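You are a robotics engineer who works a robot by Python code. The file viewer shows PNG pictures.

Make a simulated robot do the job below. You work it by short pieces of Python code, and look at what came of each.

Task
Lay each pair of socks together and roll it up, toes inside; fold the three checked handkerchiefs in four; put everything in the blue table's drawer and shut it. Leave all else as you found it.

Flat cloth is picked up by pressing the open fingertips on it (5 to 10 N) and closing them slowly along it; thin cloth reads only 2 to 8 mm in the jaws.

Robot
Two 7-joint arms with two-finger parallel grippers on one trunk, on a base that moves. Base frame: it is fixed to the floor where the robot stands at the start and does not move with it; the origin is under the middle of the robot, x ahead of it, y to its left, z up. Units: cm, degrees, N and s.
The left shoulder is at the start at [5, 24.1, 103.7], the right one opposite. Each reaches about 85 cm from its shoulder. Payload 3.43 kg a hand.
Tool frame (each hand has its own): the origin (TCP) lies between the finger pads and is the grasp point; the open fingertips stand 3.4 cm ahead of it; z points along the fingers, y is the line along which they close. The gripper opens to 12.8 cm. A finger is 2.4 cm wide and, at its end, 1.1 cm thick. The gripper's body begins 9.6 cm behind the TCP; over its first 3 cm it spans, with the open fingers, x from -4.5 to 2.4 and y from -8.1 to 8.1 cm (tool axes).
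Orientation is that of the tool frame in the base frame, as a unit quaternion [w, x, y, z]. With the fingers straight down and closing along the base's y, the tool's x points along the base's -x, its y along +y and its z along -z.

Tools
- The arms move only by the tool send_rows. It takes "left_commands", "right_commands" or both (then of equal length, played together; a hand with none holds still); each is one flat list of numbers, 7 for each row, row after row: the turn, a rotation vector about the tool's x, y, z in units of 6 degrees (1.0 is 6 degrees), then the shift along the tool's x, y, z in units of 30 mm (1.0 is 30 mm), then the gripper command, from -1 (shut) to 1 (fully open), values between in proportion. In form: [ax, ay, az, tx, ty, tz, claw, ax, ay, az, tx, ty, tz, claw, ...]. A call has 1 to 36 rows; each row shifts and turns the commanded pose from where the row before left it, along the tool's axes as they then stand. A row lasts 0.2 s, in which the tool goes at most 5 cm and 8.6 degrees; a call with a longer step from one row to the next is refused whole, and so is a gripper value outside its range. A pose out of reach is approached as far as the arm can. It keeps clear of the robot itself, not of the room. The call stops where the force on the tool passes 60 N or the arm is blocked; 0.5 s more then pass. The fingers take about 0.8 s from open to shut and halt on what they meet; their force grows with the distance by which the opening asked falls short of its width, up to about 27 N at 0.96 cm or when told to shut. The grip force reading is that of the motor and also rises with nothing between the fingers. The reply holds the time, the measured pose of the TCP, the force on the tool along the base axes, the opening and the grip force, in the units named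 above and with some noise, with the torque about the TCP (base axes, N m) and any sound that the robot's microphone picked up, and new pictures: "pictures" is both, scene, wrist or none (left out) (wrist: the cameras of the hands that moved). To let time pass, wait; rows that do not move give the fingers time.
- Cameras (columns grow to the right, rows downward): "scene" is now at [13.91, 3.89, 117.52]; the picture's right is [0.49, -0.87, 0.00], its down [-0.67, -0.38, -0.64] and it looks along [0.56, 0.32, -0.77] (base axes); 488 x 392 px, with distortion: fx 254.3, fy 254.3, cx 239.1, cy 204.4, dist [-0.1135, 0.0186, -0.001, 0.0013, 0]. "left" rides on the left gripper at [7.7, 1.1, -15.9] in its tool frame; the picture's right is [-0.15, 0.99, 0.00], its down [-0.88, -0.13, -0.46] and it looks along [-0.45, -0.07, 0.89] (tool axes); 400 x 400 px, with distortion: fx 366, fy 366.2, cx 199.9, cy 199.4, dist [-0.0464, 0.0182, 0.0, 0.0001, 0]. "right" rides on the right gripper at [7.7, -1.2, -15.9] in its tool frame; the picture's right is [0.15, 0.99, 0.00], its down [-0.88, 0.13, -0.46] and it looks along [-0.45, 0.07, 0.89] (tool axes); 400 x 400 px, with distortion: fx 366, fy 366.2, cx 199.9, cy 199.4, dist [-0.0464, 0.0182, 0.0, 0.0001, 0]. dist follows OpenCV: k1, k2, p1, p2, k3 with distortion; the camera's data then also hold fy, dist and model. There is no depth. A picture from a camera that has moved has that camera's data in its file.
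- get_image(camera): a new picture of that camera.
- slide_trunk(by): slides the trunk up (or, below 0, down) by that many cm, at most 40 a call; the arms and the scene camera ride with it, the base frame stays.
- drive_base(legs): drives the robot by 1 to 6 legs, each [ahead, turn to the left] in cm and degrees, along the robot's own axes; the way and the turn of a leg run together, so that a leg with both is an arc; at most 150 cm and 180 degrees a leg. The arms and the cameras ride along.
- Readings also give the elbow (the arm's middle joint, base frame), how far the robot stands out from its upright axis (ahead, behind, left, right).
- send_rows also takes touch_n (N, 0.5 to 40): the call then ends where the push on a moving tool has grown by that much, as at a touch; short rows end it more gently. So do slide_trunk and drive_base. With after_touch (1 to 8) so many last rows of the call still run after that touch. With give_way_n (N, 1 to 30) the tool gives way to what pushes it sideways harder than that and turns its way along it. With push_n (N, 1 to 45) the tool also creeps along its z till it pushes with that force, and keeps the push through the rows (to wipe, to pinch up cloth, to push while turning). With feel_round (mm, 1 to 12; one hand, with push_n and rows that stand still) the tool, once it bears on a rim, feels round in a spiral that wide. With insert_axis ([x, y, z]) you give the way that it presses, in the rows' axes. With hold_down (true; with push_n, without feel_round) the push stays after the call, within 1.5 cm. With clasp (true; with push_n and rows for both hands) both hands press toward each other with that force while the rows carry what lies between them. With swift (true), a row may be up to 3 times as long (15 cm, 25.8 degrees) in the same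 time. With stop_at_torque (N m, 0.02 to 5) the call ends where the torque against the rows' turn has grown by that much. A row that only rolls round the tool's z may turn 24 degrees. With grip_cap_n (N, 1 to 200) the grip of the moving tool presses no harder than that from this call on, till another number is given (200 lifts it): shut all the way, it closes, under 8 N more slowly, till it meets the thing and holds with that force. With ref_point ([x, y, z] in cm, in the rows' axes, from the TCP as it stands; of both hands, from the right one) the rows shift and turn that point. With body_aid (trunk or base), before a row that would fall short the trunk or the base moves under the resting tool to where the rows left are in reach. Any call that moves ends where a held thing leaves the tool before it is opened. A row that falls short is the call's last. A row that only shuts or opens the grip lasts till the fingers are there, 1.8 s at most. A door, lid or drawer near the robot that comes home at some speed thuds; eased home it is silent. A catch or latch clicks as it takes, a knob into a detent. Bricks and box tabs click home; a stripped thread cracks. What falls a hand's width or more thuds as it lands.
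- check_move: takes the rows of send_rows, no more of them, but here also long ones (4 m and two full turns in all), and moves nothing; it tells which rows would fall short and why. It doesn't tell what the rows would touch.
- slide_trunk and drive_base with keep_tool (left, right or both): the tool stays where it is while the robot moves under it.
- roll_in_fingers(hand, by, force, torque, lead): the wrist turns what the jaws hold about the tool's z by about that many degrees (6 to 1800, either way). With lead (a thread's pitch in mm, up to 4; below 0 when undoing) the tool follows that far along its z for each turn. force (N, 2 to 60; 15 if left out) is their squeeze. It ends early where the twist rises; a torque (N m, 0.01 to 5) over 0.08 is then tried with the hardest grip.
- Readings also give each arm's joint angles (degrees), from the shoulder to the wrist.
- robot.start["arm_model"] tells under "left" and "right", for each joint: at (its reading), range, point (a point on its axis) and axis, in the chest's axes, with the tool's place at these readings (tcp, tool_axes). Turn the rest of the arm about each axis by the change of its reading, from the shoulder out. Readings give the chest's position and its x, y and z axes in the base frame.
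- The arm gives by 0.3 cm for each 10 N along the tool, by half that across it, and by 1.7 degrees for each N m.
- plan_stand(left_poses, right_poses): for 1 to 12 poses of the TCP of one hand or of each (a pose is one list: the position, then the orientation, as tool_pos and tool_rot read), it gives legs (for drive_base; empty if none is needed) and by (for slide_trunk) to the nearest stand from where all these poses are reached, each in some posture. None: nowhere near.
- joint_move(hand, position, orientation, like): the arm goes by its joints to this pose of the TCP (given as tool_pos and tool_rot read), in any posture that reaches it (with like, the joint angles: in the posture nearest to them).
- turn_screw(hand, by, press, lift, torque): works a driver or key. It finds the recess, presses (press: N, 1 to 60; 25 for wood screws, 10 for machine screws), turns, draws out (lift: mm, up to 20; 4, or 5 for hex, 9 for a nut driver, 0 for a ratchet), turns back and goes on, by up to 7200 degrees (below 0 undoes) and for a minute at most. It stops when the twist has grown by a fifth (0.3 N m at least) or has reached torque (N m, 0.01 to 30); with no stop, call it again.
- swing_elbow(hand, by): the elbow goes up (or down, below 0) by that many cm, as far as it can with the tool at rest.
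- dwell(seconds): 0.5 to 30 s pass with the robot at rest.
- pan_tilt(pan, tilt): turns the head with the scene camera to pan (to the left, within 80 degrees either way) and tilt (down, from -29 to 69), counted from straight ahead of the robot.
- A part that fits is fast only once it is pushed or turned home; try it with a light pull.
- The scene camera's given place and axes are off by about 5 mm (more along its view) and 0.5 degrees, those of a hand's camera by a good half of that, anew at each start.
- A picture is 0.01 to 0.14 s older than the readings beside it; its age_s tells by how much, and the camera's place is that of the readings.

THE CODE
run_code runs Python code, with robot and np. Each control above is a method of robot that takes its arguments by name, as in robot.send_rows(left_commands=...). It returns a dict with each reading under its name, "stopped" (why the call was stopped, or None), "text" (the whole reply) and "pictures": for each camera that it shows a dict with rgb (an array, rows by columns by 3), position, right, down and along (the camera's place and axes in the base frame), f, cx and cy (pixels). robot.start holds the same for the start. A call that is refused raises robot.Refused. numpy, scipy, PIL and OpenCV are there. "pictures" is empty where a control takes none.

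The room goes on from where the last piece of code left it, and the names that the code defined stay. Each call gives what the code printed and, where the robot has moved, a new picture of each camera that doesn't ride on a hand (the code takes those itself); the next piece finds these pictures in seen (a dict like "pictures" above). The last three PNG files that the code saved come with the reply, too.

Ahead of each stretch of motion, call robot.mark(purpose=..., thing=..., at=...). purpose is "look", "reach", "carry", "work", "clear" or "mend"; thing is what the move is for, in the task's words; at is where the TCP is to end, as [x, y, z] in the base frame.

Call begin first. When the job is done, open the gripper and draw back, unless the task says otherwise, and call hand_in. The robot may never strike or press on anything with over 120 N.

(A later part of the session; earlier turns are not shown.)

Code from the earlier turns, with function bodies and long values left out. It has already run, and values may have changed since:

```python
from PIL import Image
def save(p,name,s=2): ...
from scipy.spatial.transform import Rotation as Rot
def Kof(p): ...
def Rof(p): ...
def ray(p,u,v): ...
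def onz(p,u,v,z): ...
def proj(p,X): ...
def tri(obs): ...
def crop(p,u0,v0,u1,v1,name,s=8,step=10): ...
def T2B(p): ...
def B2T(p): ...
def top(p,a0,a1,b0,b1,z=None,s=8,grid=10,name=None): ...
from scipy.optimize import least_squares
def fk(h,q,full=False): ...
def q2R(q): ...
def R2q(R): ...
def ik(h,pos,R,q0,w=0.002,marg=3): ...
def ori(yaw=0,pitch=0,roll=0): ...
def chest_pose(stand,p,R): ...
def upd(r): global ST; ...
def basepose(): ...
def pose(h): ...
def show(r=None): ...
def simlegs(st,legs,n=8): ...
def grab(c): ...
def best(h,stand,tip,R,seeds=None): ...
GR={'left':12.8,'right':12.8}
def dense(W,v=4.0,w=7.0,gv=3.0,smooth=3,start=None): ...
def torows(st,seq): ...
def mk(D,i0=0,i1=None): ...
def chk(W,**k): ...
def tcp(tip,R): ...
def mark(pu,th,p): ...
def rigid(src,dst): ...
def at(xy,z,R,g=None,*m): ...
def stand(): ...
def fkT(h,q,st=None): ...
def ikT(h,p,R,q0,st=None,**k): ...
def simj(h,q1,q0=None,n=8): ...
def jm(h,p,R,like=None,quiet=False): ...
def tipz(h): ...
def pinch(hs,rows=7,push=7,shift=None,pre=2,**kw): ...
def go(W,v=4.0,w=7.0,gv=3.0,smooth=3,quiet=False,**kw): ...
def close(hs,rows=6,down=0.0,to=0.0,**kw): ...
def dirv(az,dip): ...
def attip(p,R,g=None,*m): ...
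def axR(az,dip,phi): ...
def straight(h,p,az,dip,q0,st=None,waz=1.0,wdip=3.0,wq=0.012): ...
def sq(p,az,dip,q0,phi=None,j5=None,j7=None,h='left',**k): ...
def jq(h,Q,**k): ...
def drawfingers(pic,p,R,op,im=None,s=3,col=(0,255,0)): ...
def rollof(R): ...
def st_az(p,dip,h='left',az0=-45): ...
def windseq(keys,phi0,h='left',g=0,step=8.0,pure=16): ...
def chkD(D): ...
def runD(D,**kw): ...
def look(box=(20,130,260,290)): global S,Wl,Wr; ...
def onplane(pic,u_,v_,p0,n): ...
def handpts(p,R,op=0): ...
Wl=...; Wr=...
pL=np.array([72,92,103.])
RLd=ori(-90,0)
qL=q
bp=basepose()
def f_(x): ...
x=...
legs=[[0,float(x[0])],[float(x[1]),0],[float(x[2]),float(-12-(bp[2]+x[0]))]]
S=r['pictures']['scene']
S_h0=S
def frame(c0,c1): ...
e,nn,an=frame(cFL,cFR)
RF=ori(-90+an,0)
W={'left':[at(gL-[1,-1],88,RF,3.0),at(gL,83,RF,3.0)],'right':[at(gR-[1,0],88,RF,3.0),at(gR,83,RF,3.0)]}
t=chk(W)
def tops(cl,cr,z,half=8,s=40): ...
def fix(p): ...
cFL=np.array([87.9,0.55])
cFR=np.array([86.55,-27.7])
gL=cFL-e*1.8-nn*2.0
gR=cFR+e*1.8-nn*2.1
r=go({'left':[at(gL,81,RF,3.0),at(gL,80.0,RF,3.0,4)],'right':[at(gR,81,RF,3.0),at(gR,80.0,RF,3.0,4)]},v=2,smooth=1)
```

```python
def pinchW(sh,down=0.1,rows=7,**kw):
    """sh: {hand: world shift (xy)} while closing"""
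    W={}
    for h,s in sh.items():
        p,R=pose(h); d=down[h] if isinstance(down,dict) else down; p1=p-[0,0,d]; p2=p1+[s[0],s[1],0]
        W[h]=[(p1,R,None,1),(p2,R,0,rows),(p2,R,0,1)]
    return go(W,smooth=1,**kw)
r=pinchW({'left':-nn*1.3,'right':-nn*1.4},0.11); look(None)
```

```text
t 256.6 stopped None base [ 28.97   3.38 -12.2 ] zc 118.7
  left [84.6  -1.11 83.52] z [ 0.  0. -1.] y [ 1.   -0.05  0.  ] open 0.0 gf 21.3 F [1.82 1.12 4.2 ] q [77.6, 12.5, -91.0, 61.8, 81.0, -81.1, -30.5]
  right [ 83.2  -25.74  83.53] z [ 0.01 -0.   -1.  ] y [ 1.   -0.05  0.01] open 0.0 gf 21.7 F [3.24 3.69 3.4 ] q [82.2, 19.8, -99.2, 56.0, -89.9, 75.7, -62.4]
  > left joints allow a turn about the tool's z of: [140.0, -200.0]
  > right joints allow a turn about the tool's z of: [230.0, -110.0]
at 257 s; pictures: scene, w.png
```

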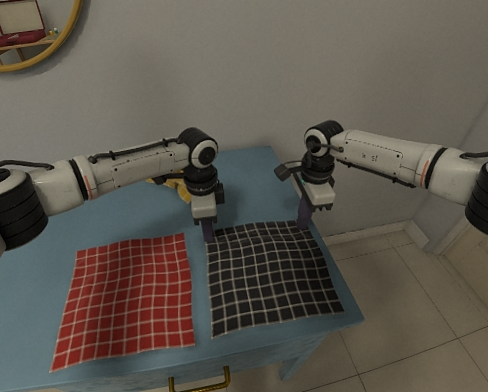

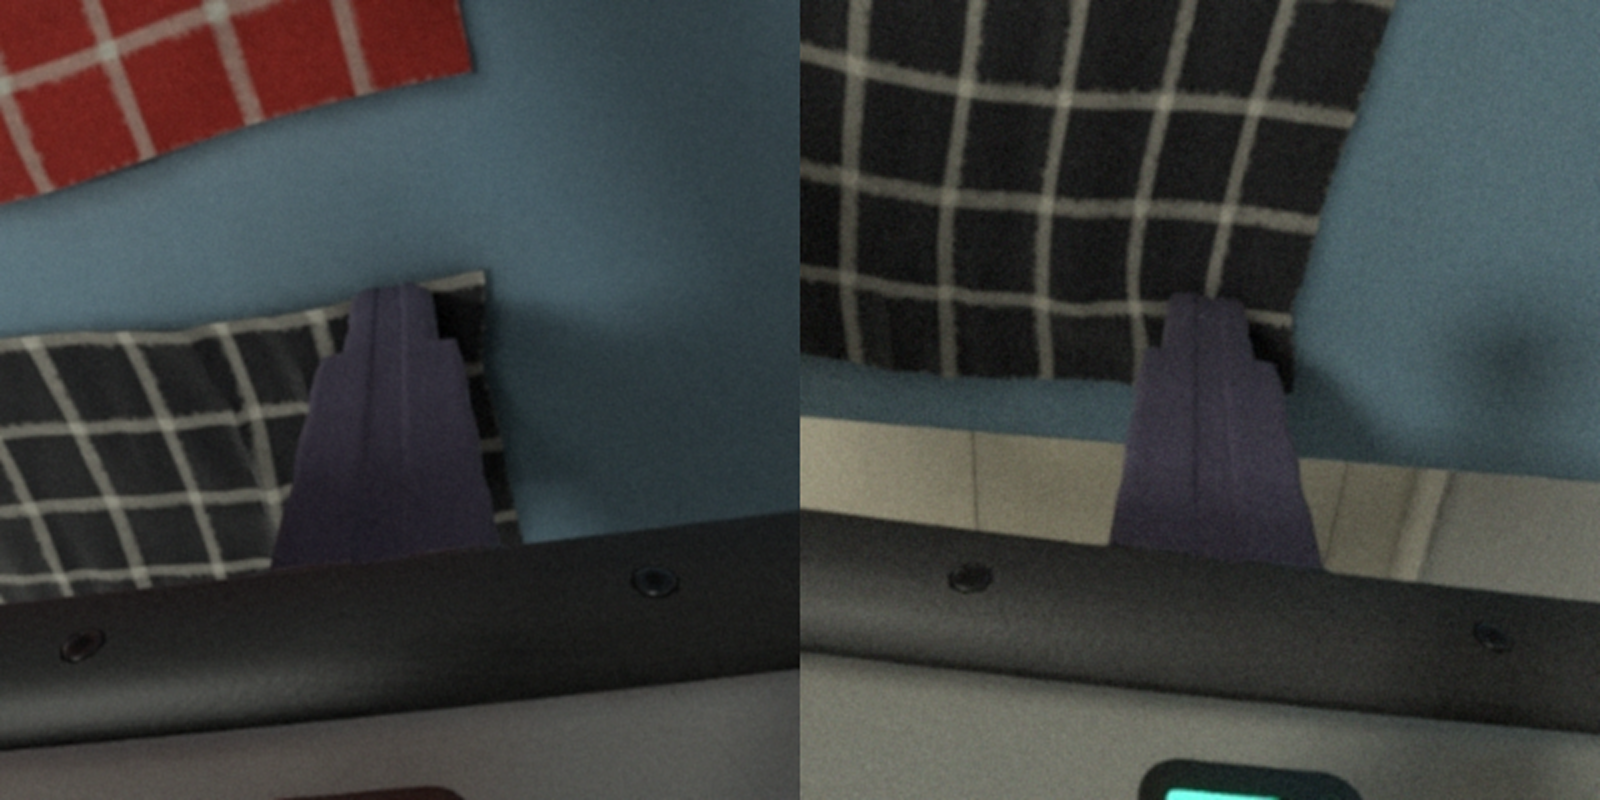

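```python
mark('mend','black checked handkerchief',at(cFL-e*2-nn*4.3,80.1,RF)[0])
gL=cFL-e*2.1-nn*4.3; gR=cFR+e*2.1-nn*4.3
pl=pose('left')[0]; pr=pose('right')[0]
r=go({'left':[(pl+[0,0,1.0],RF,0,2),at(gL,81.4,RF,5.0,4)],'right':[(pr+[0,0,1.0],RF,0,2),at(gR,81.4,RF,5.0,4)]},smooth=1)
look(None); tops(cFL-[2,0],cFR-[2,0],80.2)
```

```text
t 258.3 stopped None base [ 28.97   3.38 -12.2 ] zc 118.7
  left [83.42 -1.29 84.55] z [-0. -0. -1.] y [ 1.   -0.05 -0.  ] open 5.02 gf 0.1 F [ 0.84  1.07 -0.3 ] q [78.2, 13.8, -90.5, 66.3, 80.9, -82.4, -27.5]
  right [ 82.3  -25.38  84.59] z [-0.01  0.   -1.  ] y [ 1.   -0.05 -0.01] open 5.05 gf 0.0 F [ 2.35  1.67 -0.2 ] q [83.3, 21.4, -99.1, 59.9, -89.5, 77.2, -60.4]
  > left joints allow a turn about the tool's z of: [140.0, -200.0]
  > right joints allow a turn about the tool's z of: [230.0, -110.0]
at 258 s; pictures: scene, w.png, t.png
```

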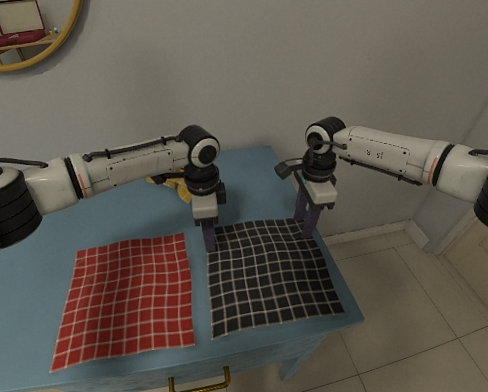

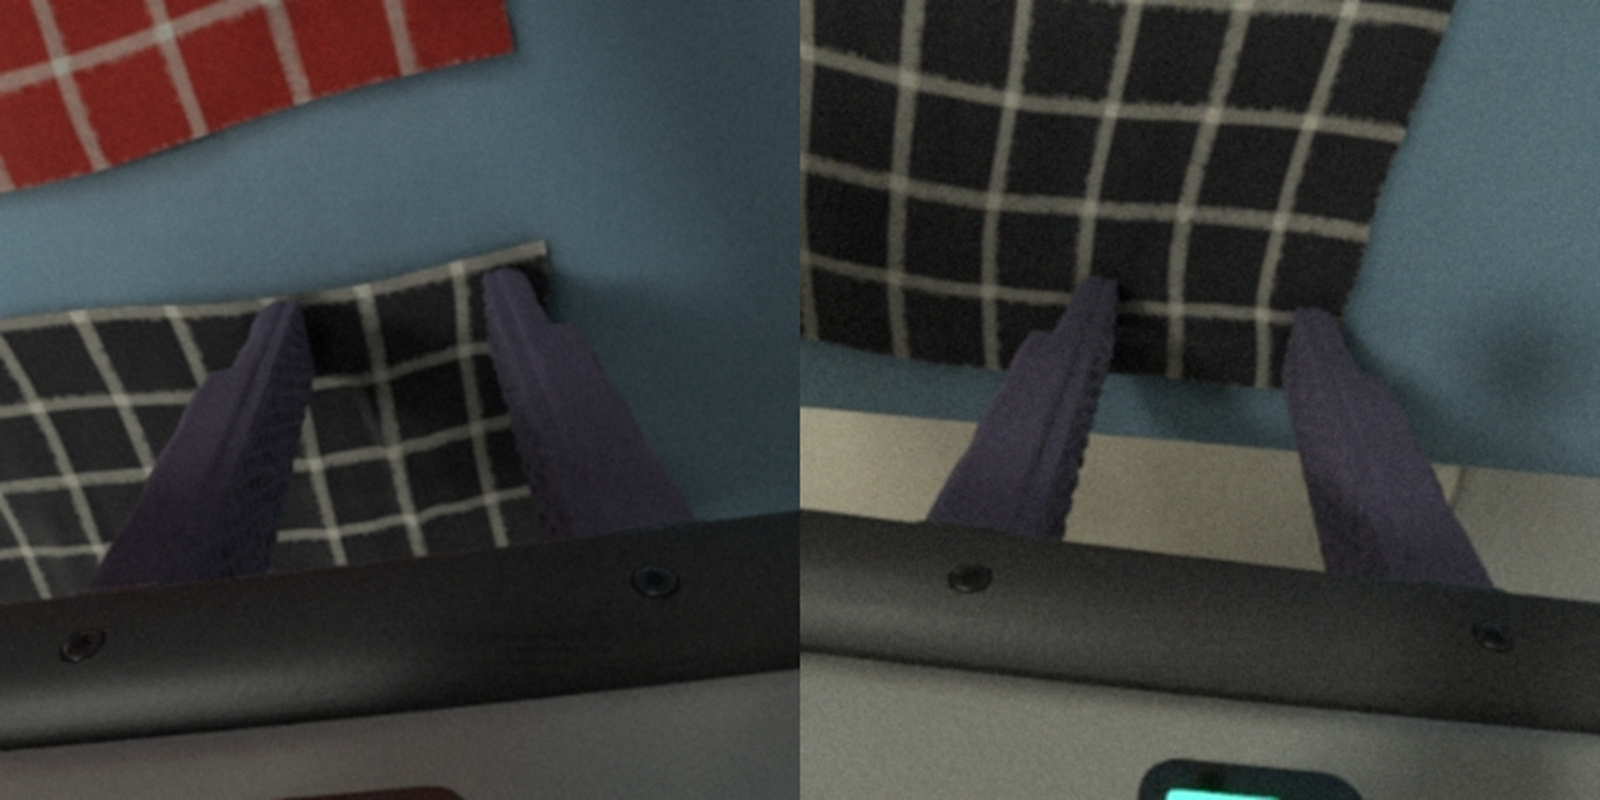

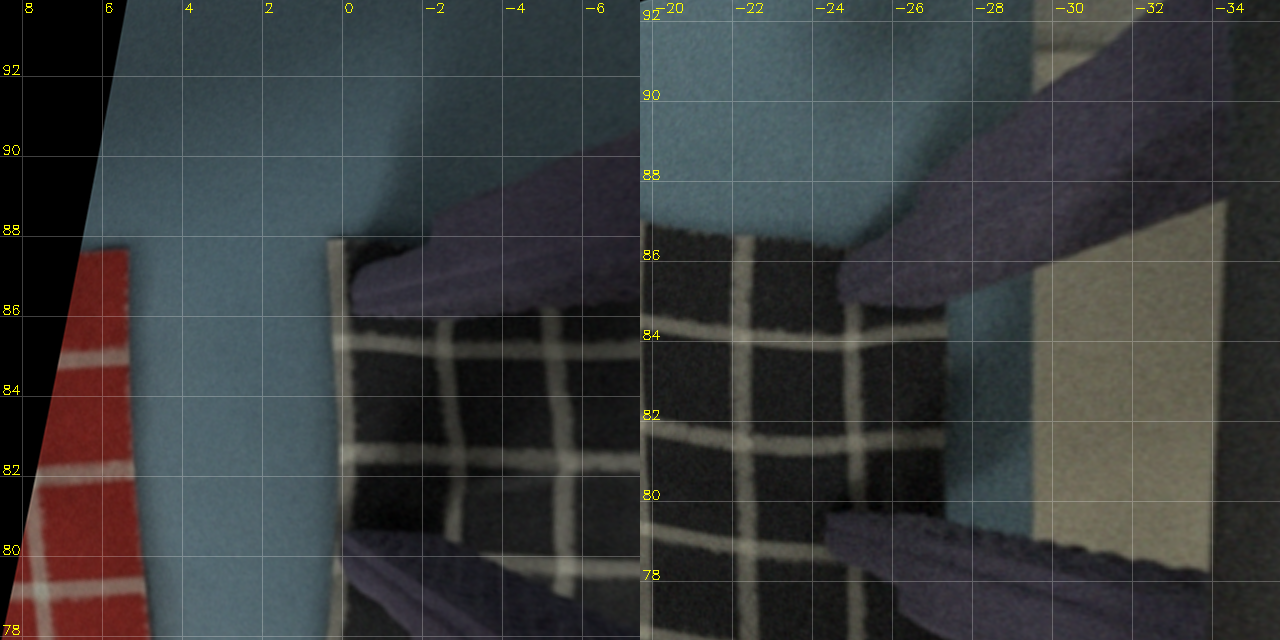

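```python
gL=gL+[0.3,-0.2]; gR=gR+[0.1,0.1]
go({'left':[at(gL,80.15,RF,5.0,3)],'right':[at(gR,80.15,RF,5.0,3)]},smooth=1,quiet=True)
def pinchP(hs,rows=9,push=8,shift=None,**kw):
    cmd={}
    for h in hs:
        R=pose(h)[1]; g0=GR[h]/6.4-1; s=R.T@np.r_[(shift or {}).get(h,[0,0]),0]/3/rows; c=[0,0,0,0,0,0,g0]*3
        for i in range(rows): c+=[0,0,0,*s,g0+(-1-g0)*(i+1)/rows]
        c+=[0,0,0,0,0,0,-1]
        cmd[h+'_commands']=[float(x) for x in c]; GR[h]=0
    r=upd(robot.send_rows(**cmd,push_n=push,**kw)); show(r); return r
r=pinchP(['left','right'],shift={'left':-nn*1.2,'right':-nn*1.2}); look(None)
```

```text
t 262.1 stopped None base [ 28.97   3.38 -12.2 ] zc 118.71
  left [82.8  -1.6  83.52] z [ 0.01  0.   -1.  ] y [ 1.   -0.05  0.01] open 0.2 gf 25.9 F [ 2.18 -0.19  7.5 ] q [77.0, 13.4, -90.8, 67.0, 79.4, -81.6, -26.2]
  right [ 81.5  -25.14  83.52] z [ 0.01 -0.   -1.  ] y [ 1.   -0.06  0.01] open 0.64 gf 2.7 F [1.27 0.8  7.7 ] q [82.5, 22.6, -99.7, 63.0, -90.9, 75.5, -57.8]
  > left joints allow a turn about the tool's z of: [140.0, -200.0]
  > right joints allow a turn about the tool's z of: [230.0, -110.0]
at 262 s; pictures: scene, w.png
```

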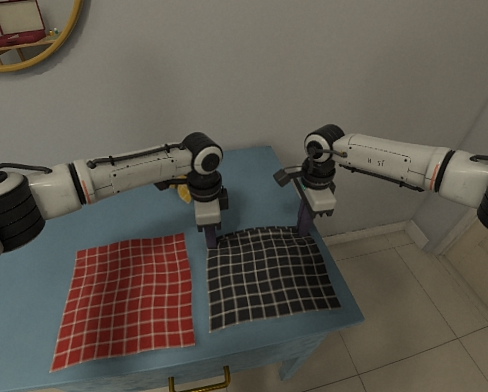

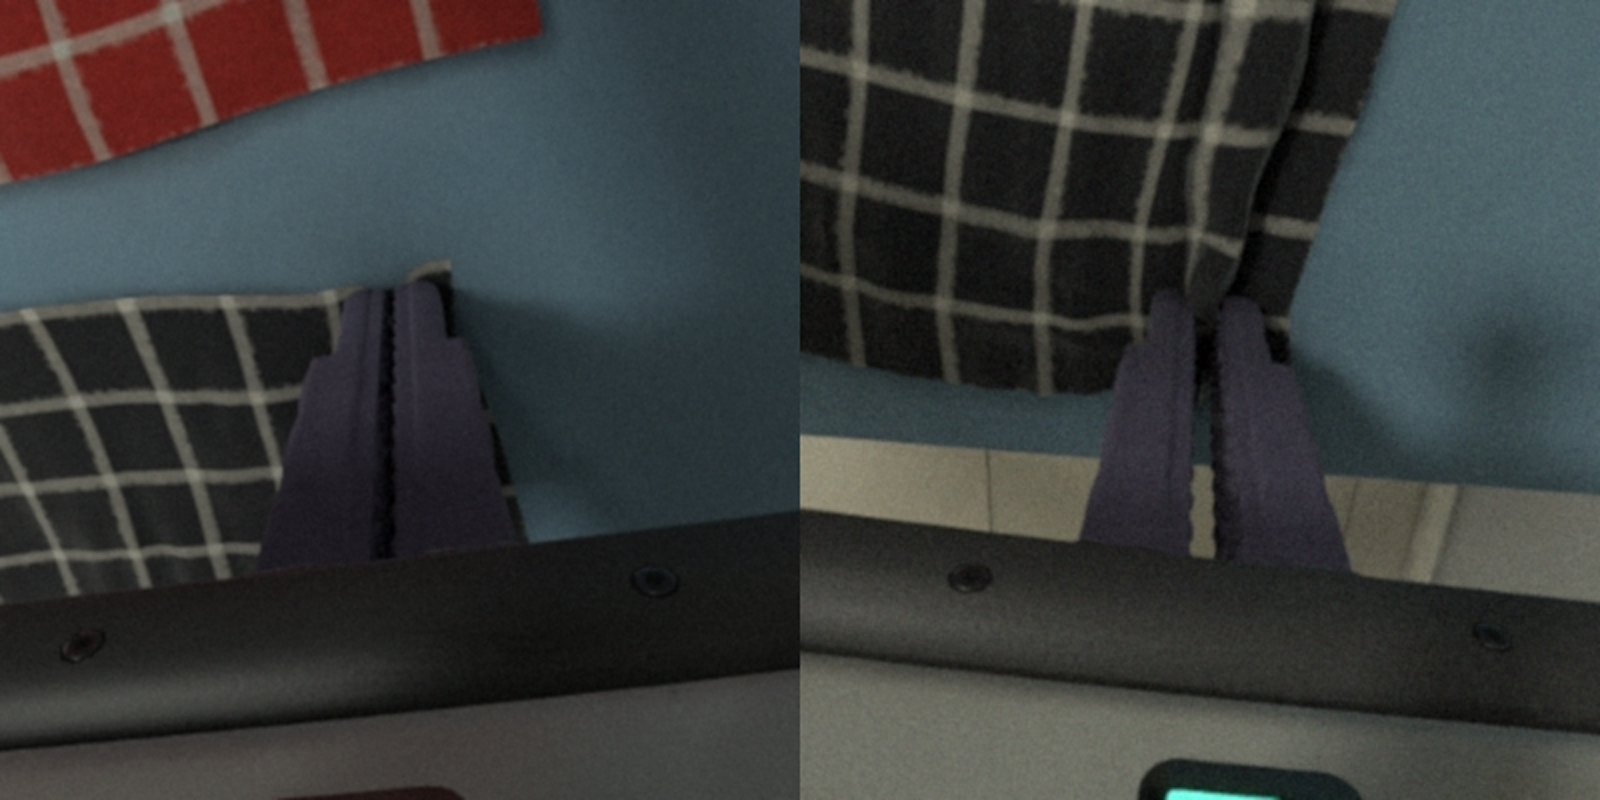

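```python
Sf=fix(S); top(Sf,54,92,-32,8,z=80.2,s=24,grid=2,name='t.png');
```

```text
at 262 s; pictures: t.png
```

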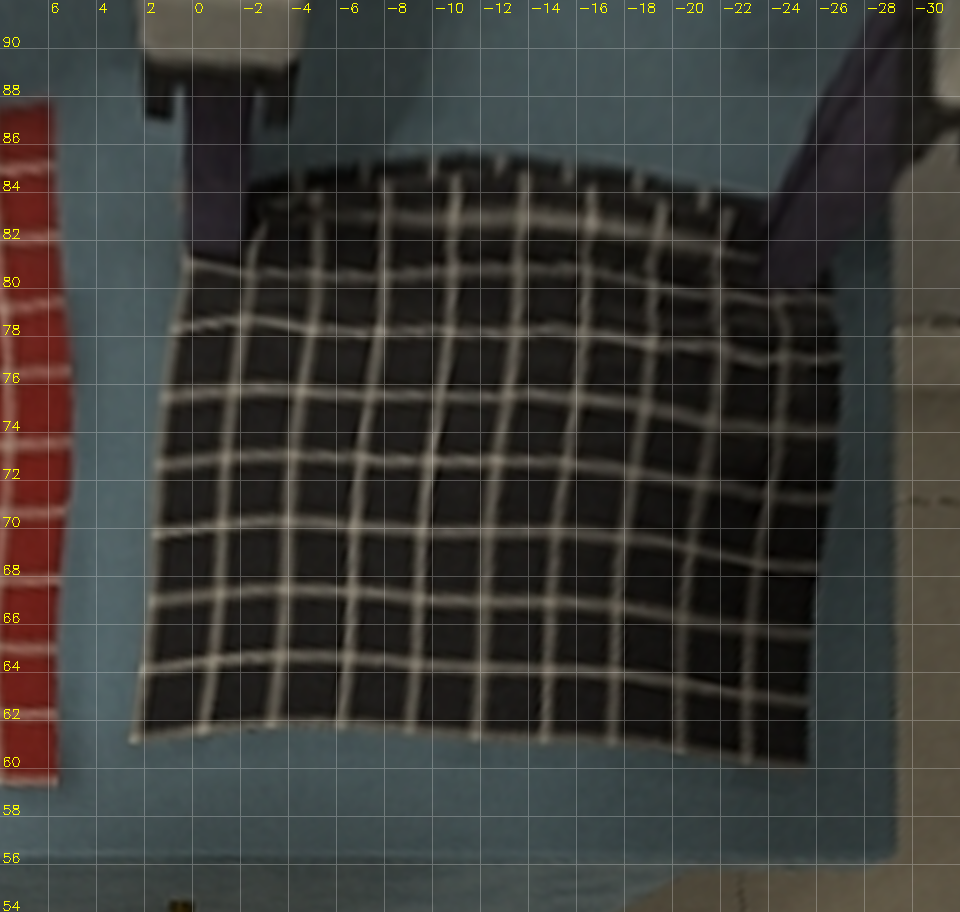

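```python
cNL=np.array([61.1,2.55]); cNR=np.array([60.0,-25.8])
aL=pose('left')[0][:2]; aR=pose('right')[0][:2]
bL=cNL-e*2.15+nn*6.7; bR=cNR+e*2.15+nn*6.7; print(bL,bR,np.linalg.norm(aL-aR),np.linalg.norm(bL-bR))
def arc(a,b,yaw,lean,h,hend,sgn=1,z0=80.2):
    out=[]
    for f,hh,l in [(0.12,0.42,0.1),(0.33,0.85,0.35),(0.55,1.0,0.6),(0.8,0.72,0.85),(1.0,0,1.0)]:
        out.append(attip([*(a+(b-a)*f),z0+hh*h+hend*f*(1-hh)],ori(yaw,0,sgn*lean*l)))
    return out
for lean in (35,28,20):
    W={'left':arc(aL,bL,-90+an,lean,6.5,2.2),'right':arc(aR,bR,-90+an,lean,6.5,2.2)}
    t=chk(W,v=1.8)
    if 'short' not in t: break
print(lean,W['left'][-1][1][:,2])
if 'short' not in t:
    mark('work','black checked handkerchief',W['left'][-1][0])
    r=go(W,v=1.8); look((170,180,400,370))
```

```text
[67.68  0.07] [ 66.8  -23.99] 23.575972938566075 24.071638959633578
14 rows: every row is in reach
35 [ 0.57 -0.03 -0.82]
t 265.4 stopped None base [ 28.97   3.38 -12.2 ] zc 118.76
  left [65.6   0.28 84.79] z [ 0.57 -0.03 -0.82] y [ 0.82 -0.04  0.57] open 0.2 gf 25.8 F [-0.15  2.41  0.6 ] q [75.4, 14.3, -109.9, 125.0, 36.3, -99.8, 34.8]
  right [ 64.62 -24.    84.85] z [ 0.57 -0.02 -0.82] y [ 0.82 -0.04  0.57] open 0.2 gf 25.8 F [1.62 0.88 1.2 ] q [75.4, 58.3, -110.0, 135.5, -155.6, 67.3, -3.9]
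  > left joints allow a turn about the tool's z of: [190.0, -200.0]
  > right joints allow a turn about the tool's z of: [220.0, -190.0]
at 265 s; pictures: scene, w.png, c.png
```

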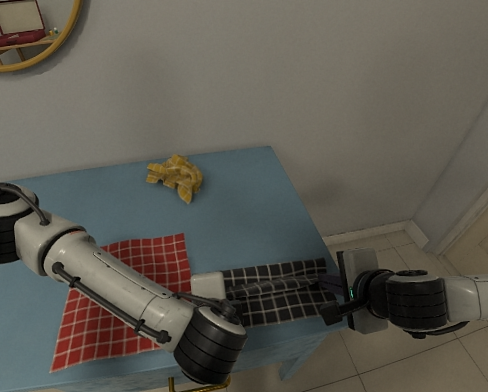

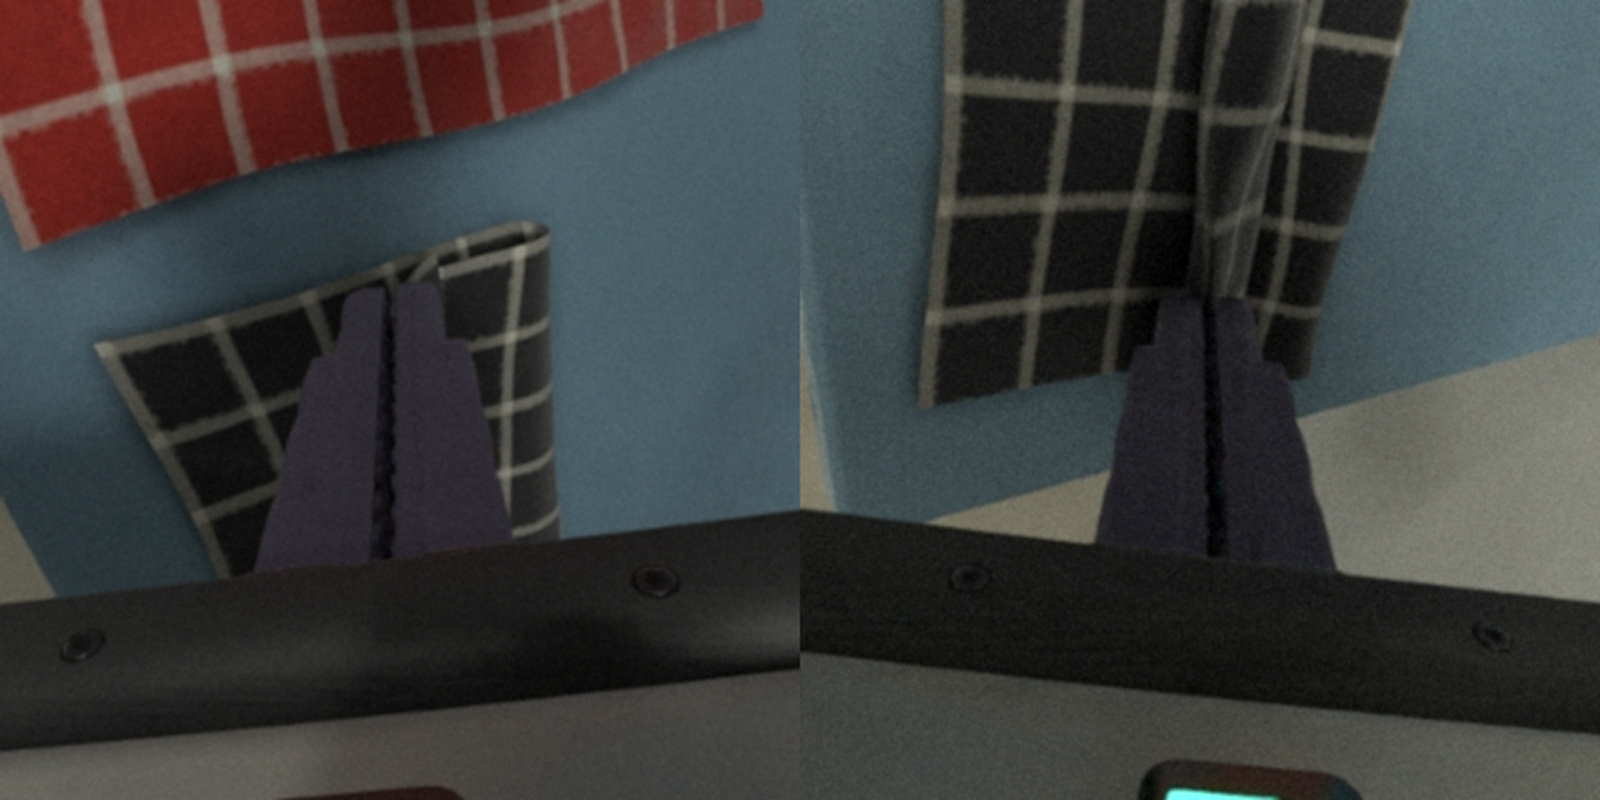

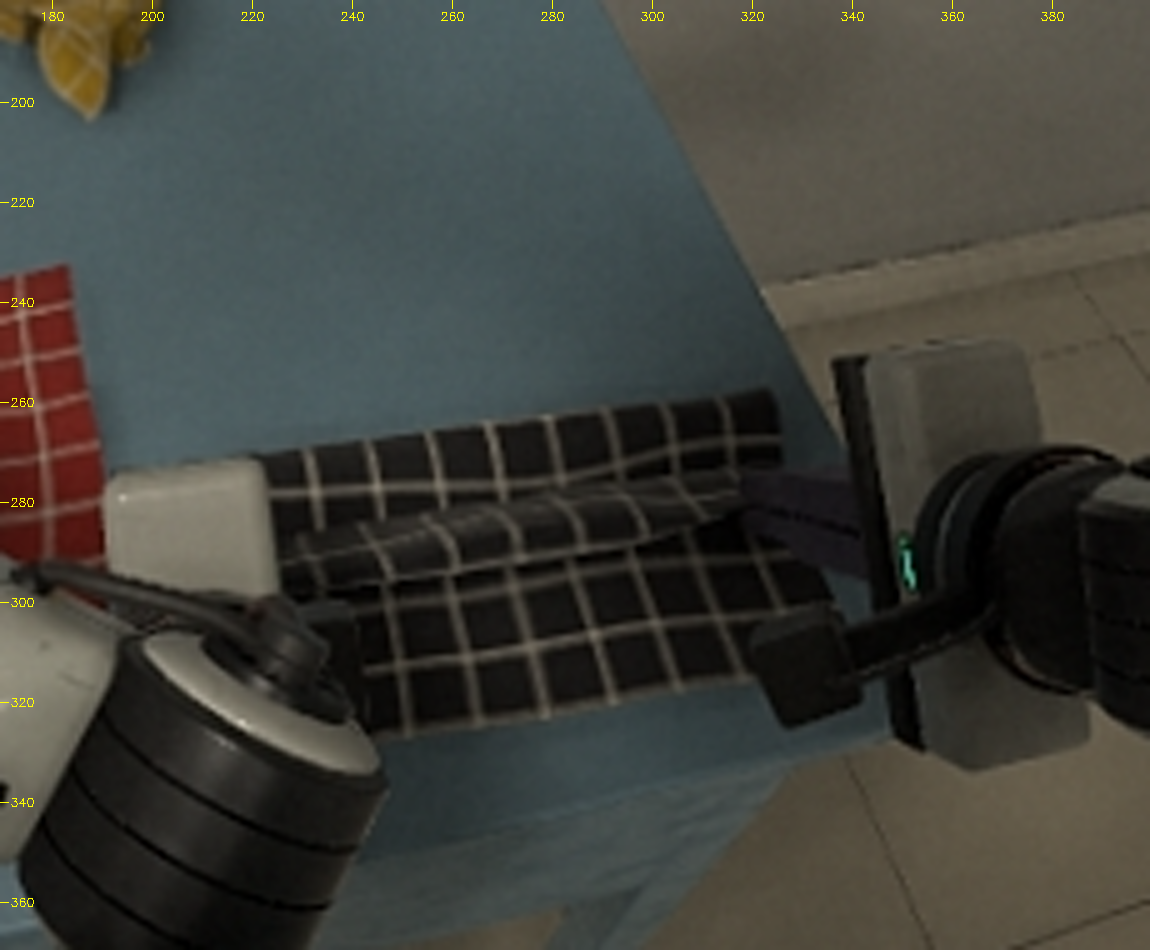

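```python
RV=ori(-90+an,0,5)
W={h:[attip([*b,81.0],RV,0),attip([*(b-nn*2.6),81.0],RV,7.0,4)] for h,b in (('left',bL),('right',bR))}
r=go(W,v=1.5,w=6,smooth=2); look((170,180,400,370))
```

```text
t 267.6 stopped None base [ 28.97   3.38 -12.2 ] zc 118.6
  left [64.82  0.21 84.35] z [ 0.09 -0.   -1.  ] y [ 0.99 -0.05  0.09] open 7.02 gf 0.1 F [-0.    1.39 -0.7 ] q [75.2, 22.4, -95.8, 114.0, 67.9, -86.4, 12.4]
  right [ 63.94 -23.92  84.33] z [ 0.09 -0.01 -1.  ] y [ 1.   -0.05  0.09] open 6.99 gf 0.1 F [ 0.65  1.68 -1.4 ] q [85.9, 48.5, -106.5, 117.7, -106.5, 72.0, -26.8]
  > left joints allow a turn about the tool's z of: [190.0, -180.0]
  > right joints allow a turn about the tool's z of: [200.0, -150.0]
at 268 s; pictures: scene, w.png, c.png
```

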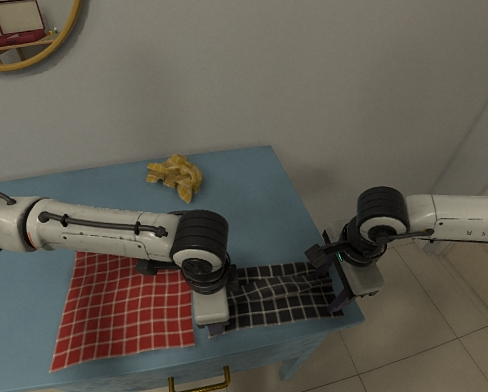

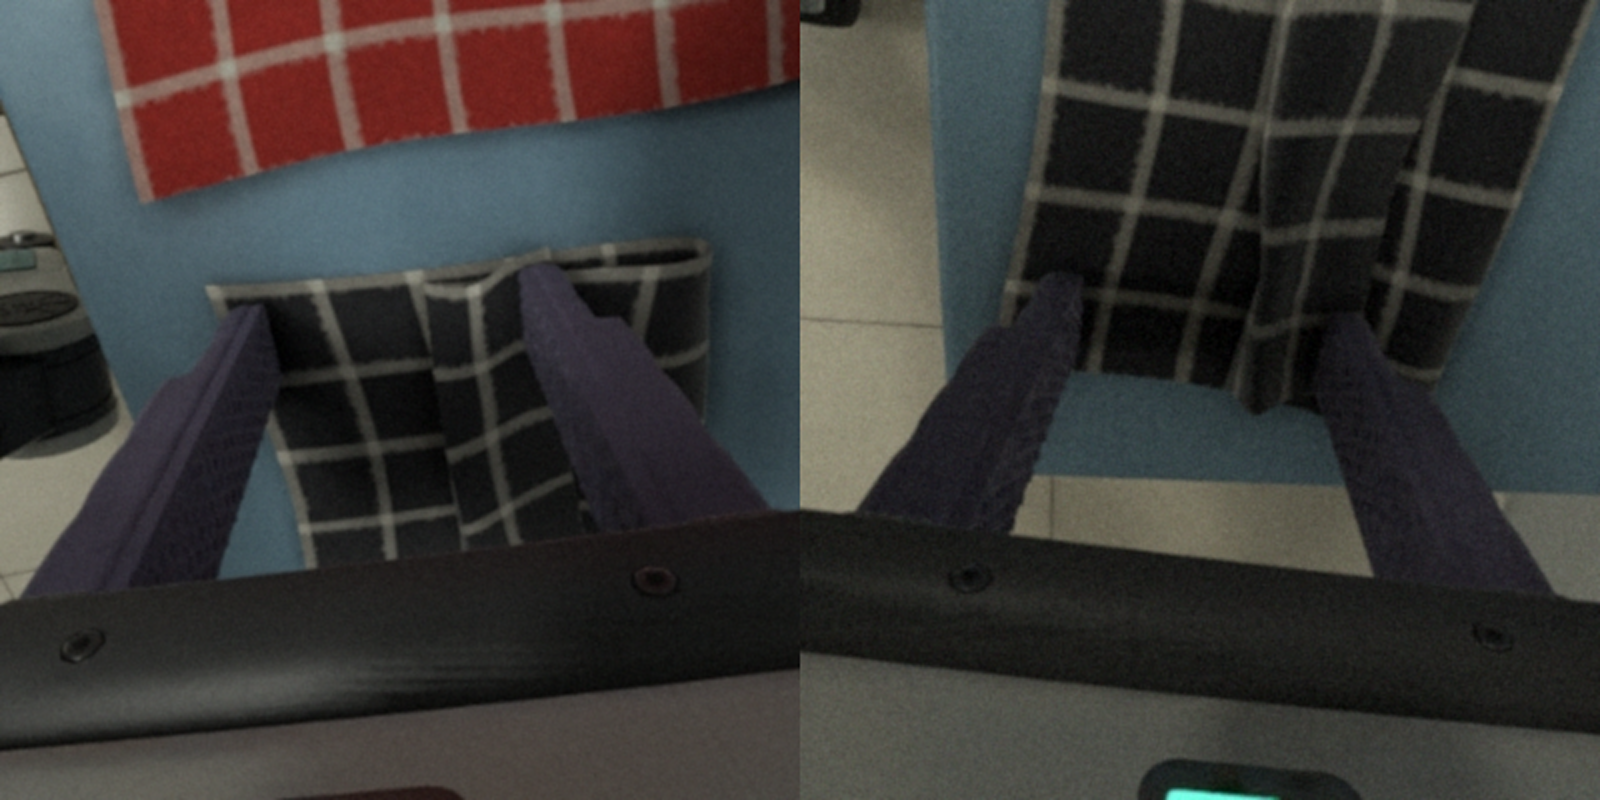

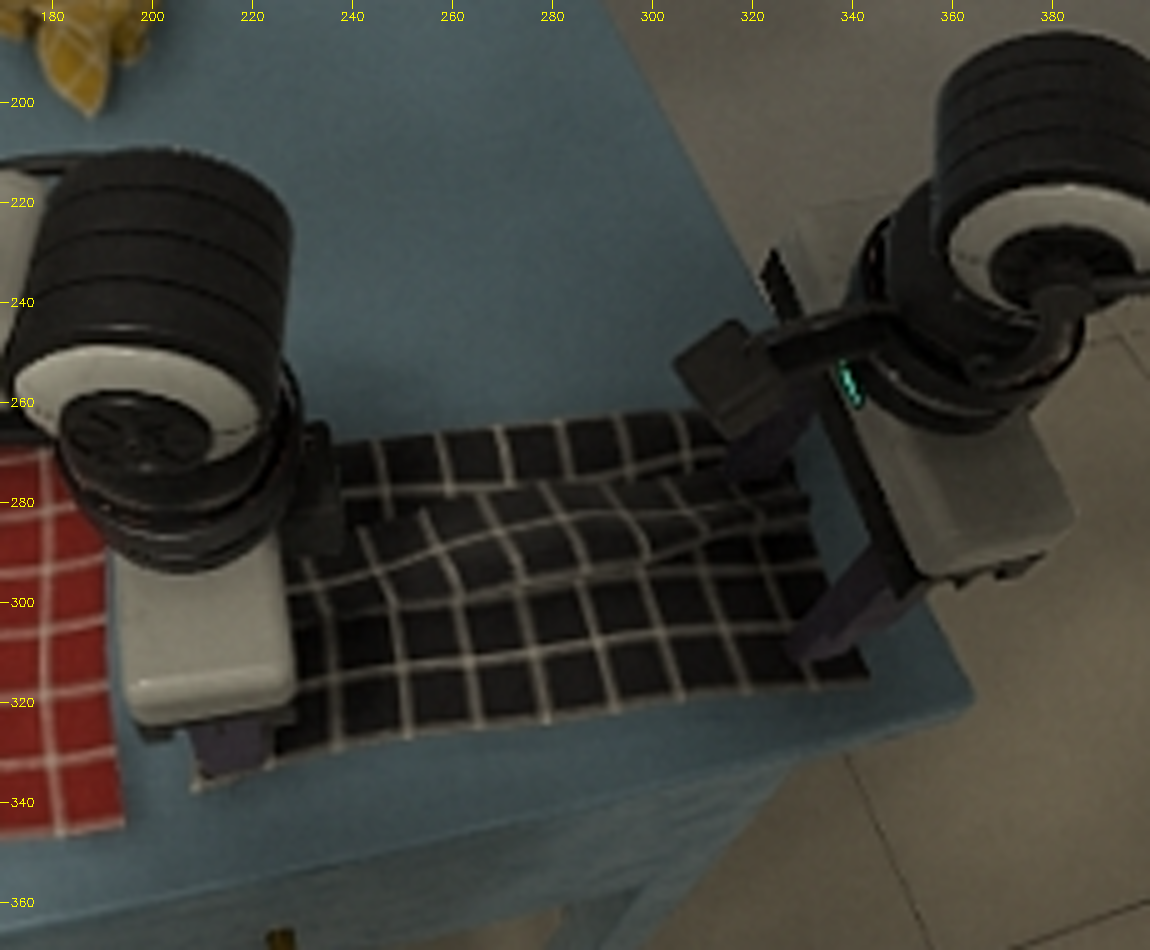

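```python
def fing(xy,z,R,op,side,*m):
    """pose such that the finger on side (+1/-1 of tool y) has its tip at xy,z"""
    return (np.array([xy[0],xy[1],z])-R[:,2]*3.4-R[:,1]*side*(op/2+0.4),R,op)+tuple(m)
RV=ori(-90+an,0,-5)
W={h:[fing(b+nn*1.6,81.1,RV,7,1,2),fing(b+nn*1.2,80.5,RV,7,1,2),fing(b-nn*5.5,80.5,RV,7,1,9)] for h,b in (('left',bL),('right',bR))}
t=chk(W,v=1.5,smooth=2)
if 'short' not in t:
    mark('work','black checked handkerchief',W['left'][-1][0])
    r=go(W,v=1.5,w=6,smooth=2); look((170,200,400,390))
```

```text
14 rows: every row is in reach
t 270.9 stopped None base [ 28.97   3.38 -12.2 ] zc 118.75
  left [58.59  0.47 84.28] z [-0.09  0.   -1.  ] y [ 1.   -0.05 -0.09] open 7.02 gf 0.0 F [0.04 0.95 0.5 ] q [72.9, 21.8, -95.2, 117.2, 75.3, -85.8, 15.6]
  right [ 57.7  -23.52  84.36] z [-0.09  0.01 -1.  ] y [ 1.   -0.05 -0.09] open 6.99 gf 0.1 F [0.7  0.16 0.5 ] q [84.9, 50.9, -106.6, 122.3, -99.5, 76.7, -26.7]
  > left joints allow a turn about the tool's z of: [190.0, -170.0]
  > right joints allow a turn about the tool's z of: [200.0, -140.0]
at 271 s; pictures: scene, w.png, c.png
```

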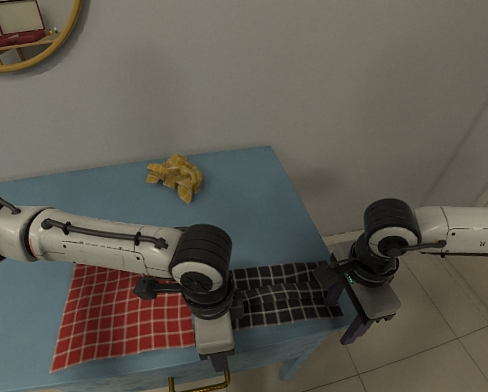

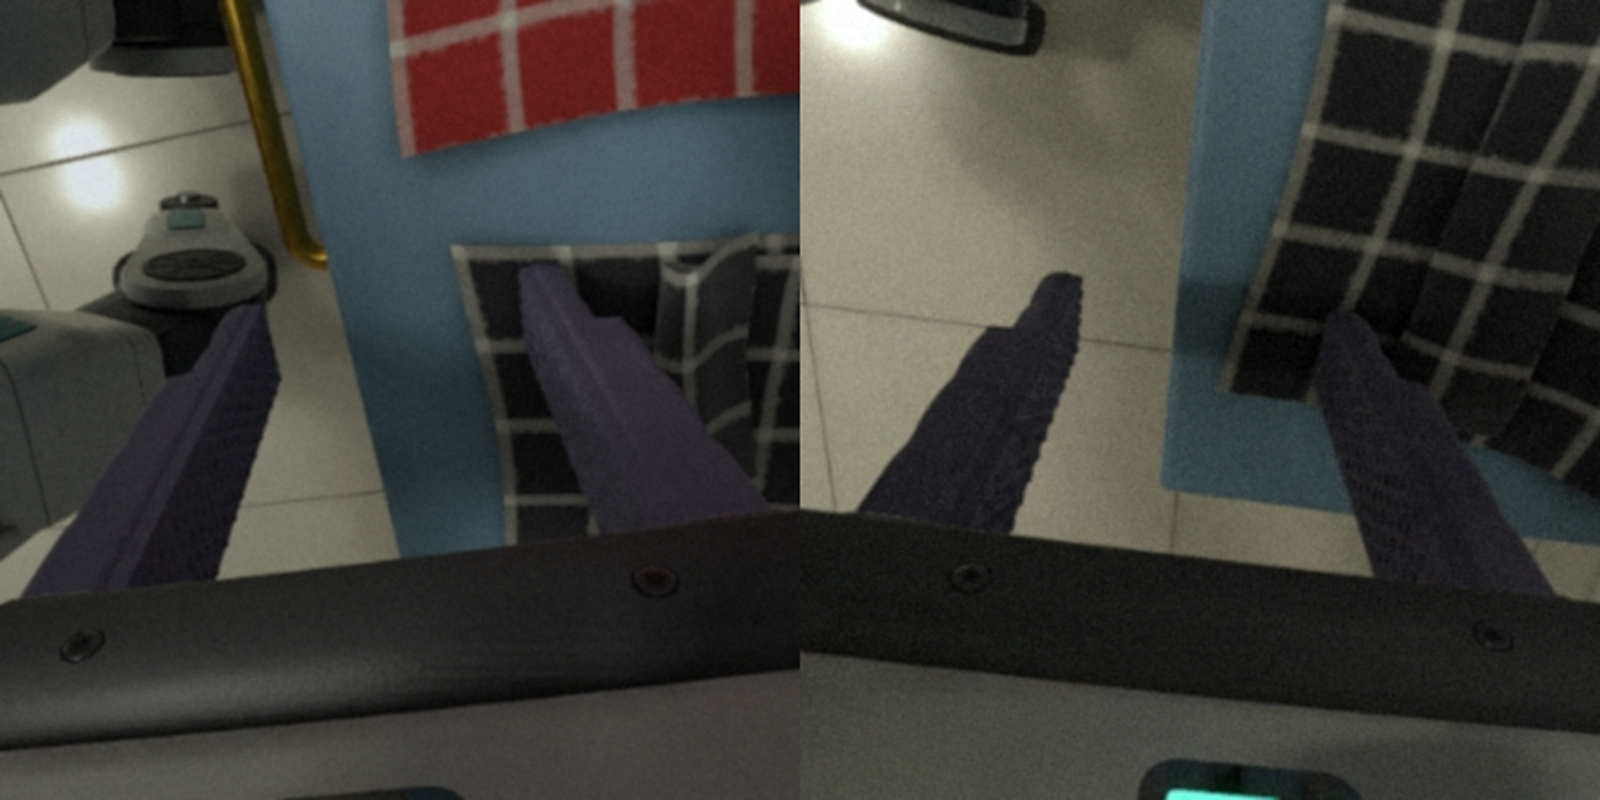

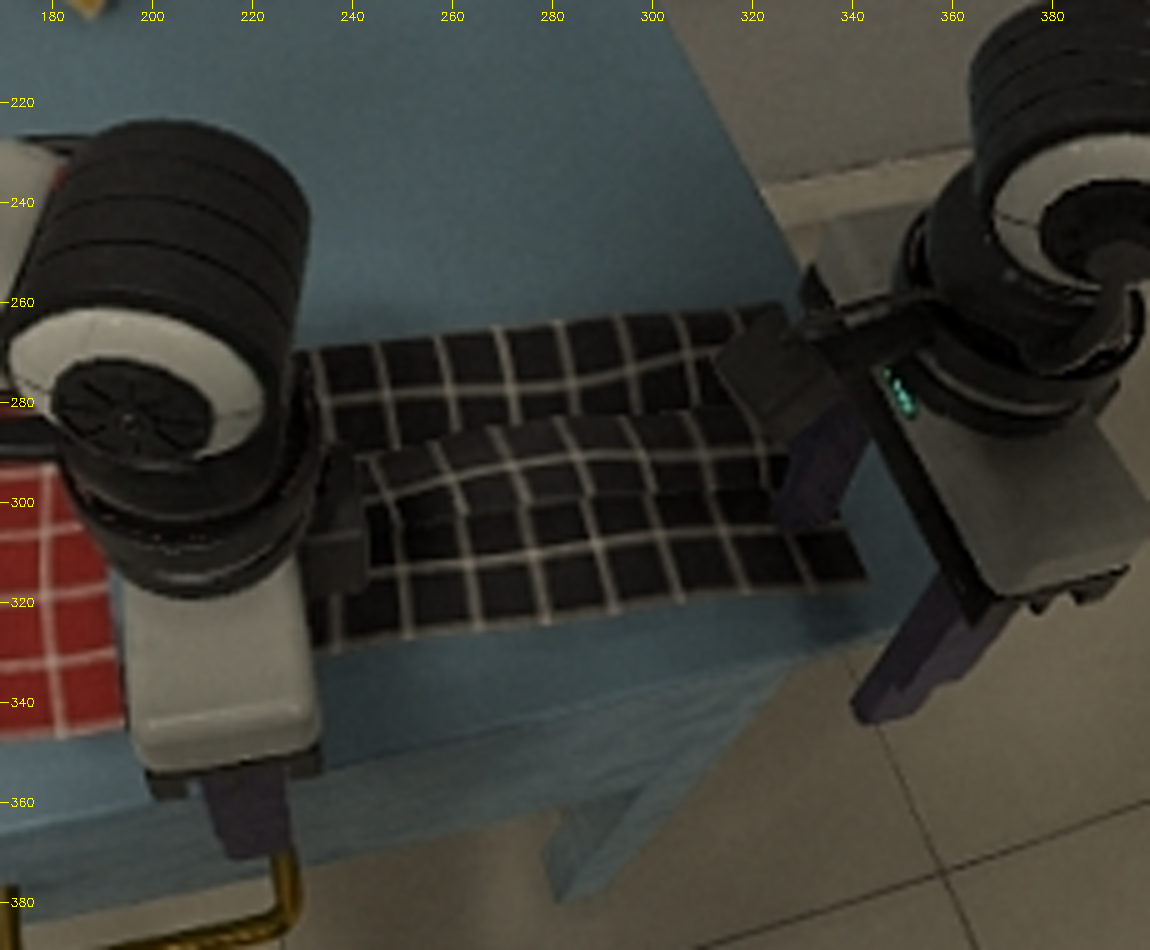

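```python
RV=ori(-90+an,0,-1.0)
mark('mend','black checked handkerchief',[70,0,84])
sL=np.array([70.3,-0.4]); sR=np.array([69.6,-23.8])
W={'left':[(pose('left')[0]+[0,0,1.8],None,7),at(sL,82.0,RV,3.4)],'right':[(pose('right')[0]+[0,0,1.8],None,7),at(sR,82.0,RV,3.4)]}
r=go(W,v=2.5,smooth=2); look(None); tops([68,0],[67,-22],80.4,half=9,s=36)
```

```text
t 272.7 stopped None base [ 28.97   3.38 -12.2 ] zc 118.81
  left [70.45 -0.38 85.4 ] z [-0.02 -0.   -1.  ] y [ 1.   -0.05 -0.02] open 3.45 gf 0.0 F [0.17 1.01 0.6 ] q [76.3, 22.3, -91.5, 99.1, 77.8, -85.4, -3.4]
  right [ 69.66 -23.85  85.36] z [-0.02  0.   -1.  ] y [ 1.   -0.05 -0.02] open 3.39 gf 0.0 F [-0.2  2.   0. ] q [86.1, 39.1, -102.8, 98.9, -94.4, 76.3, -38.6]
  > left joints allow a turn about the tool's z of: [170.0, -190.0]
  > right joints allow a turn about the tool's z of: [210.0, -130.0]
at 273 s; pictures: scene, w.png, t.png
```

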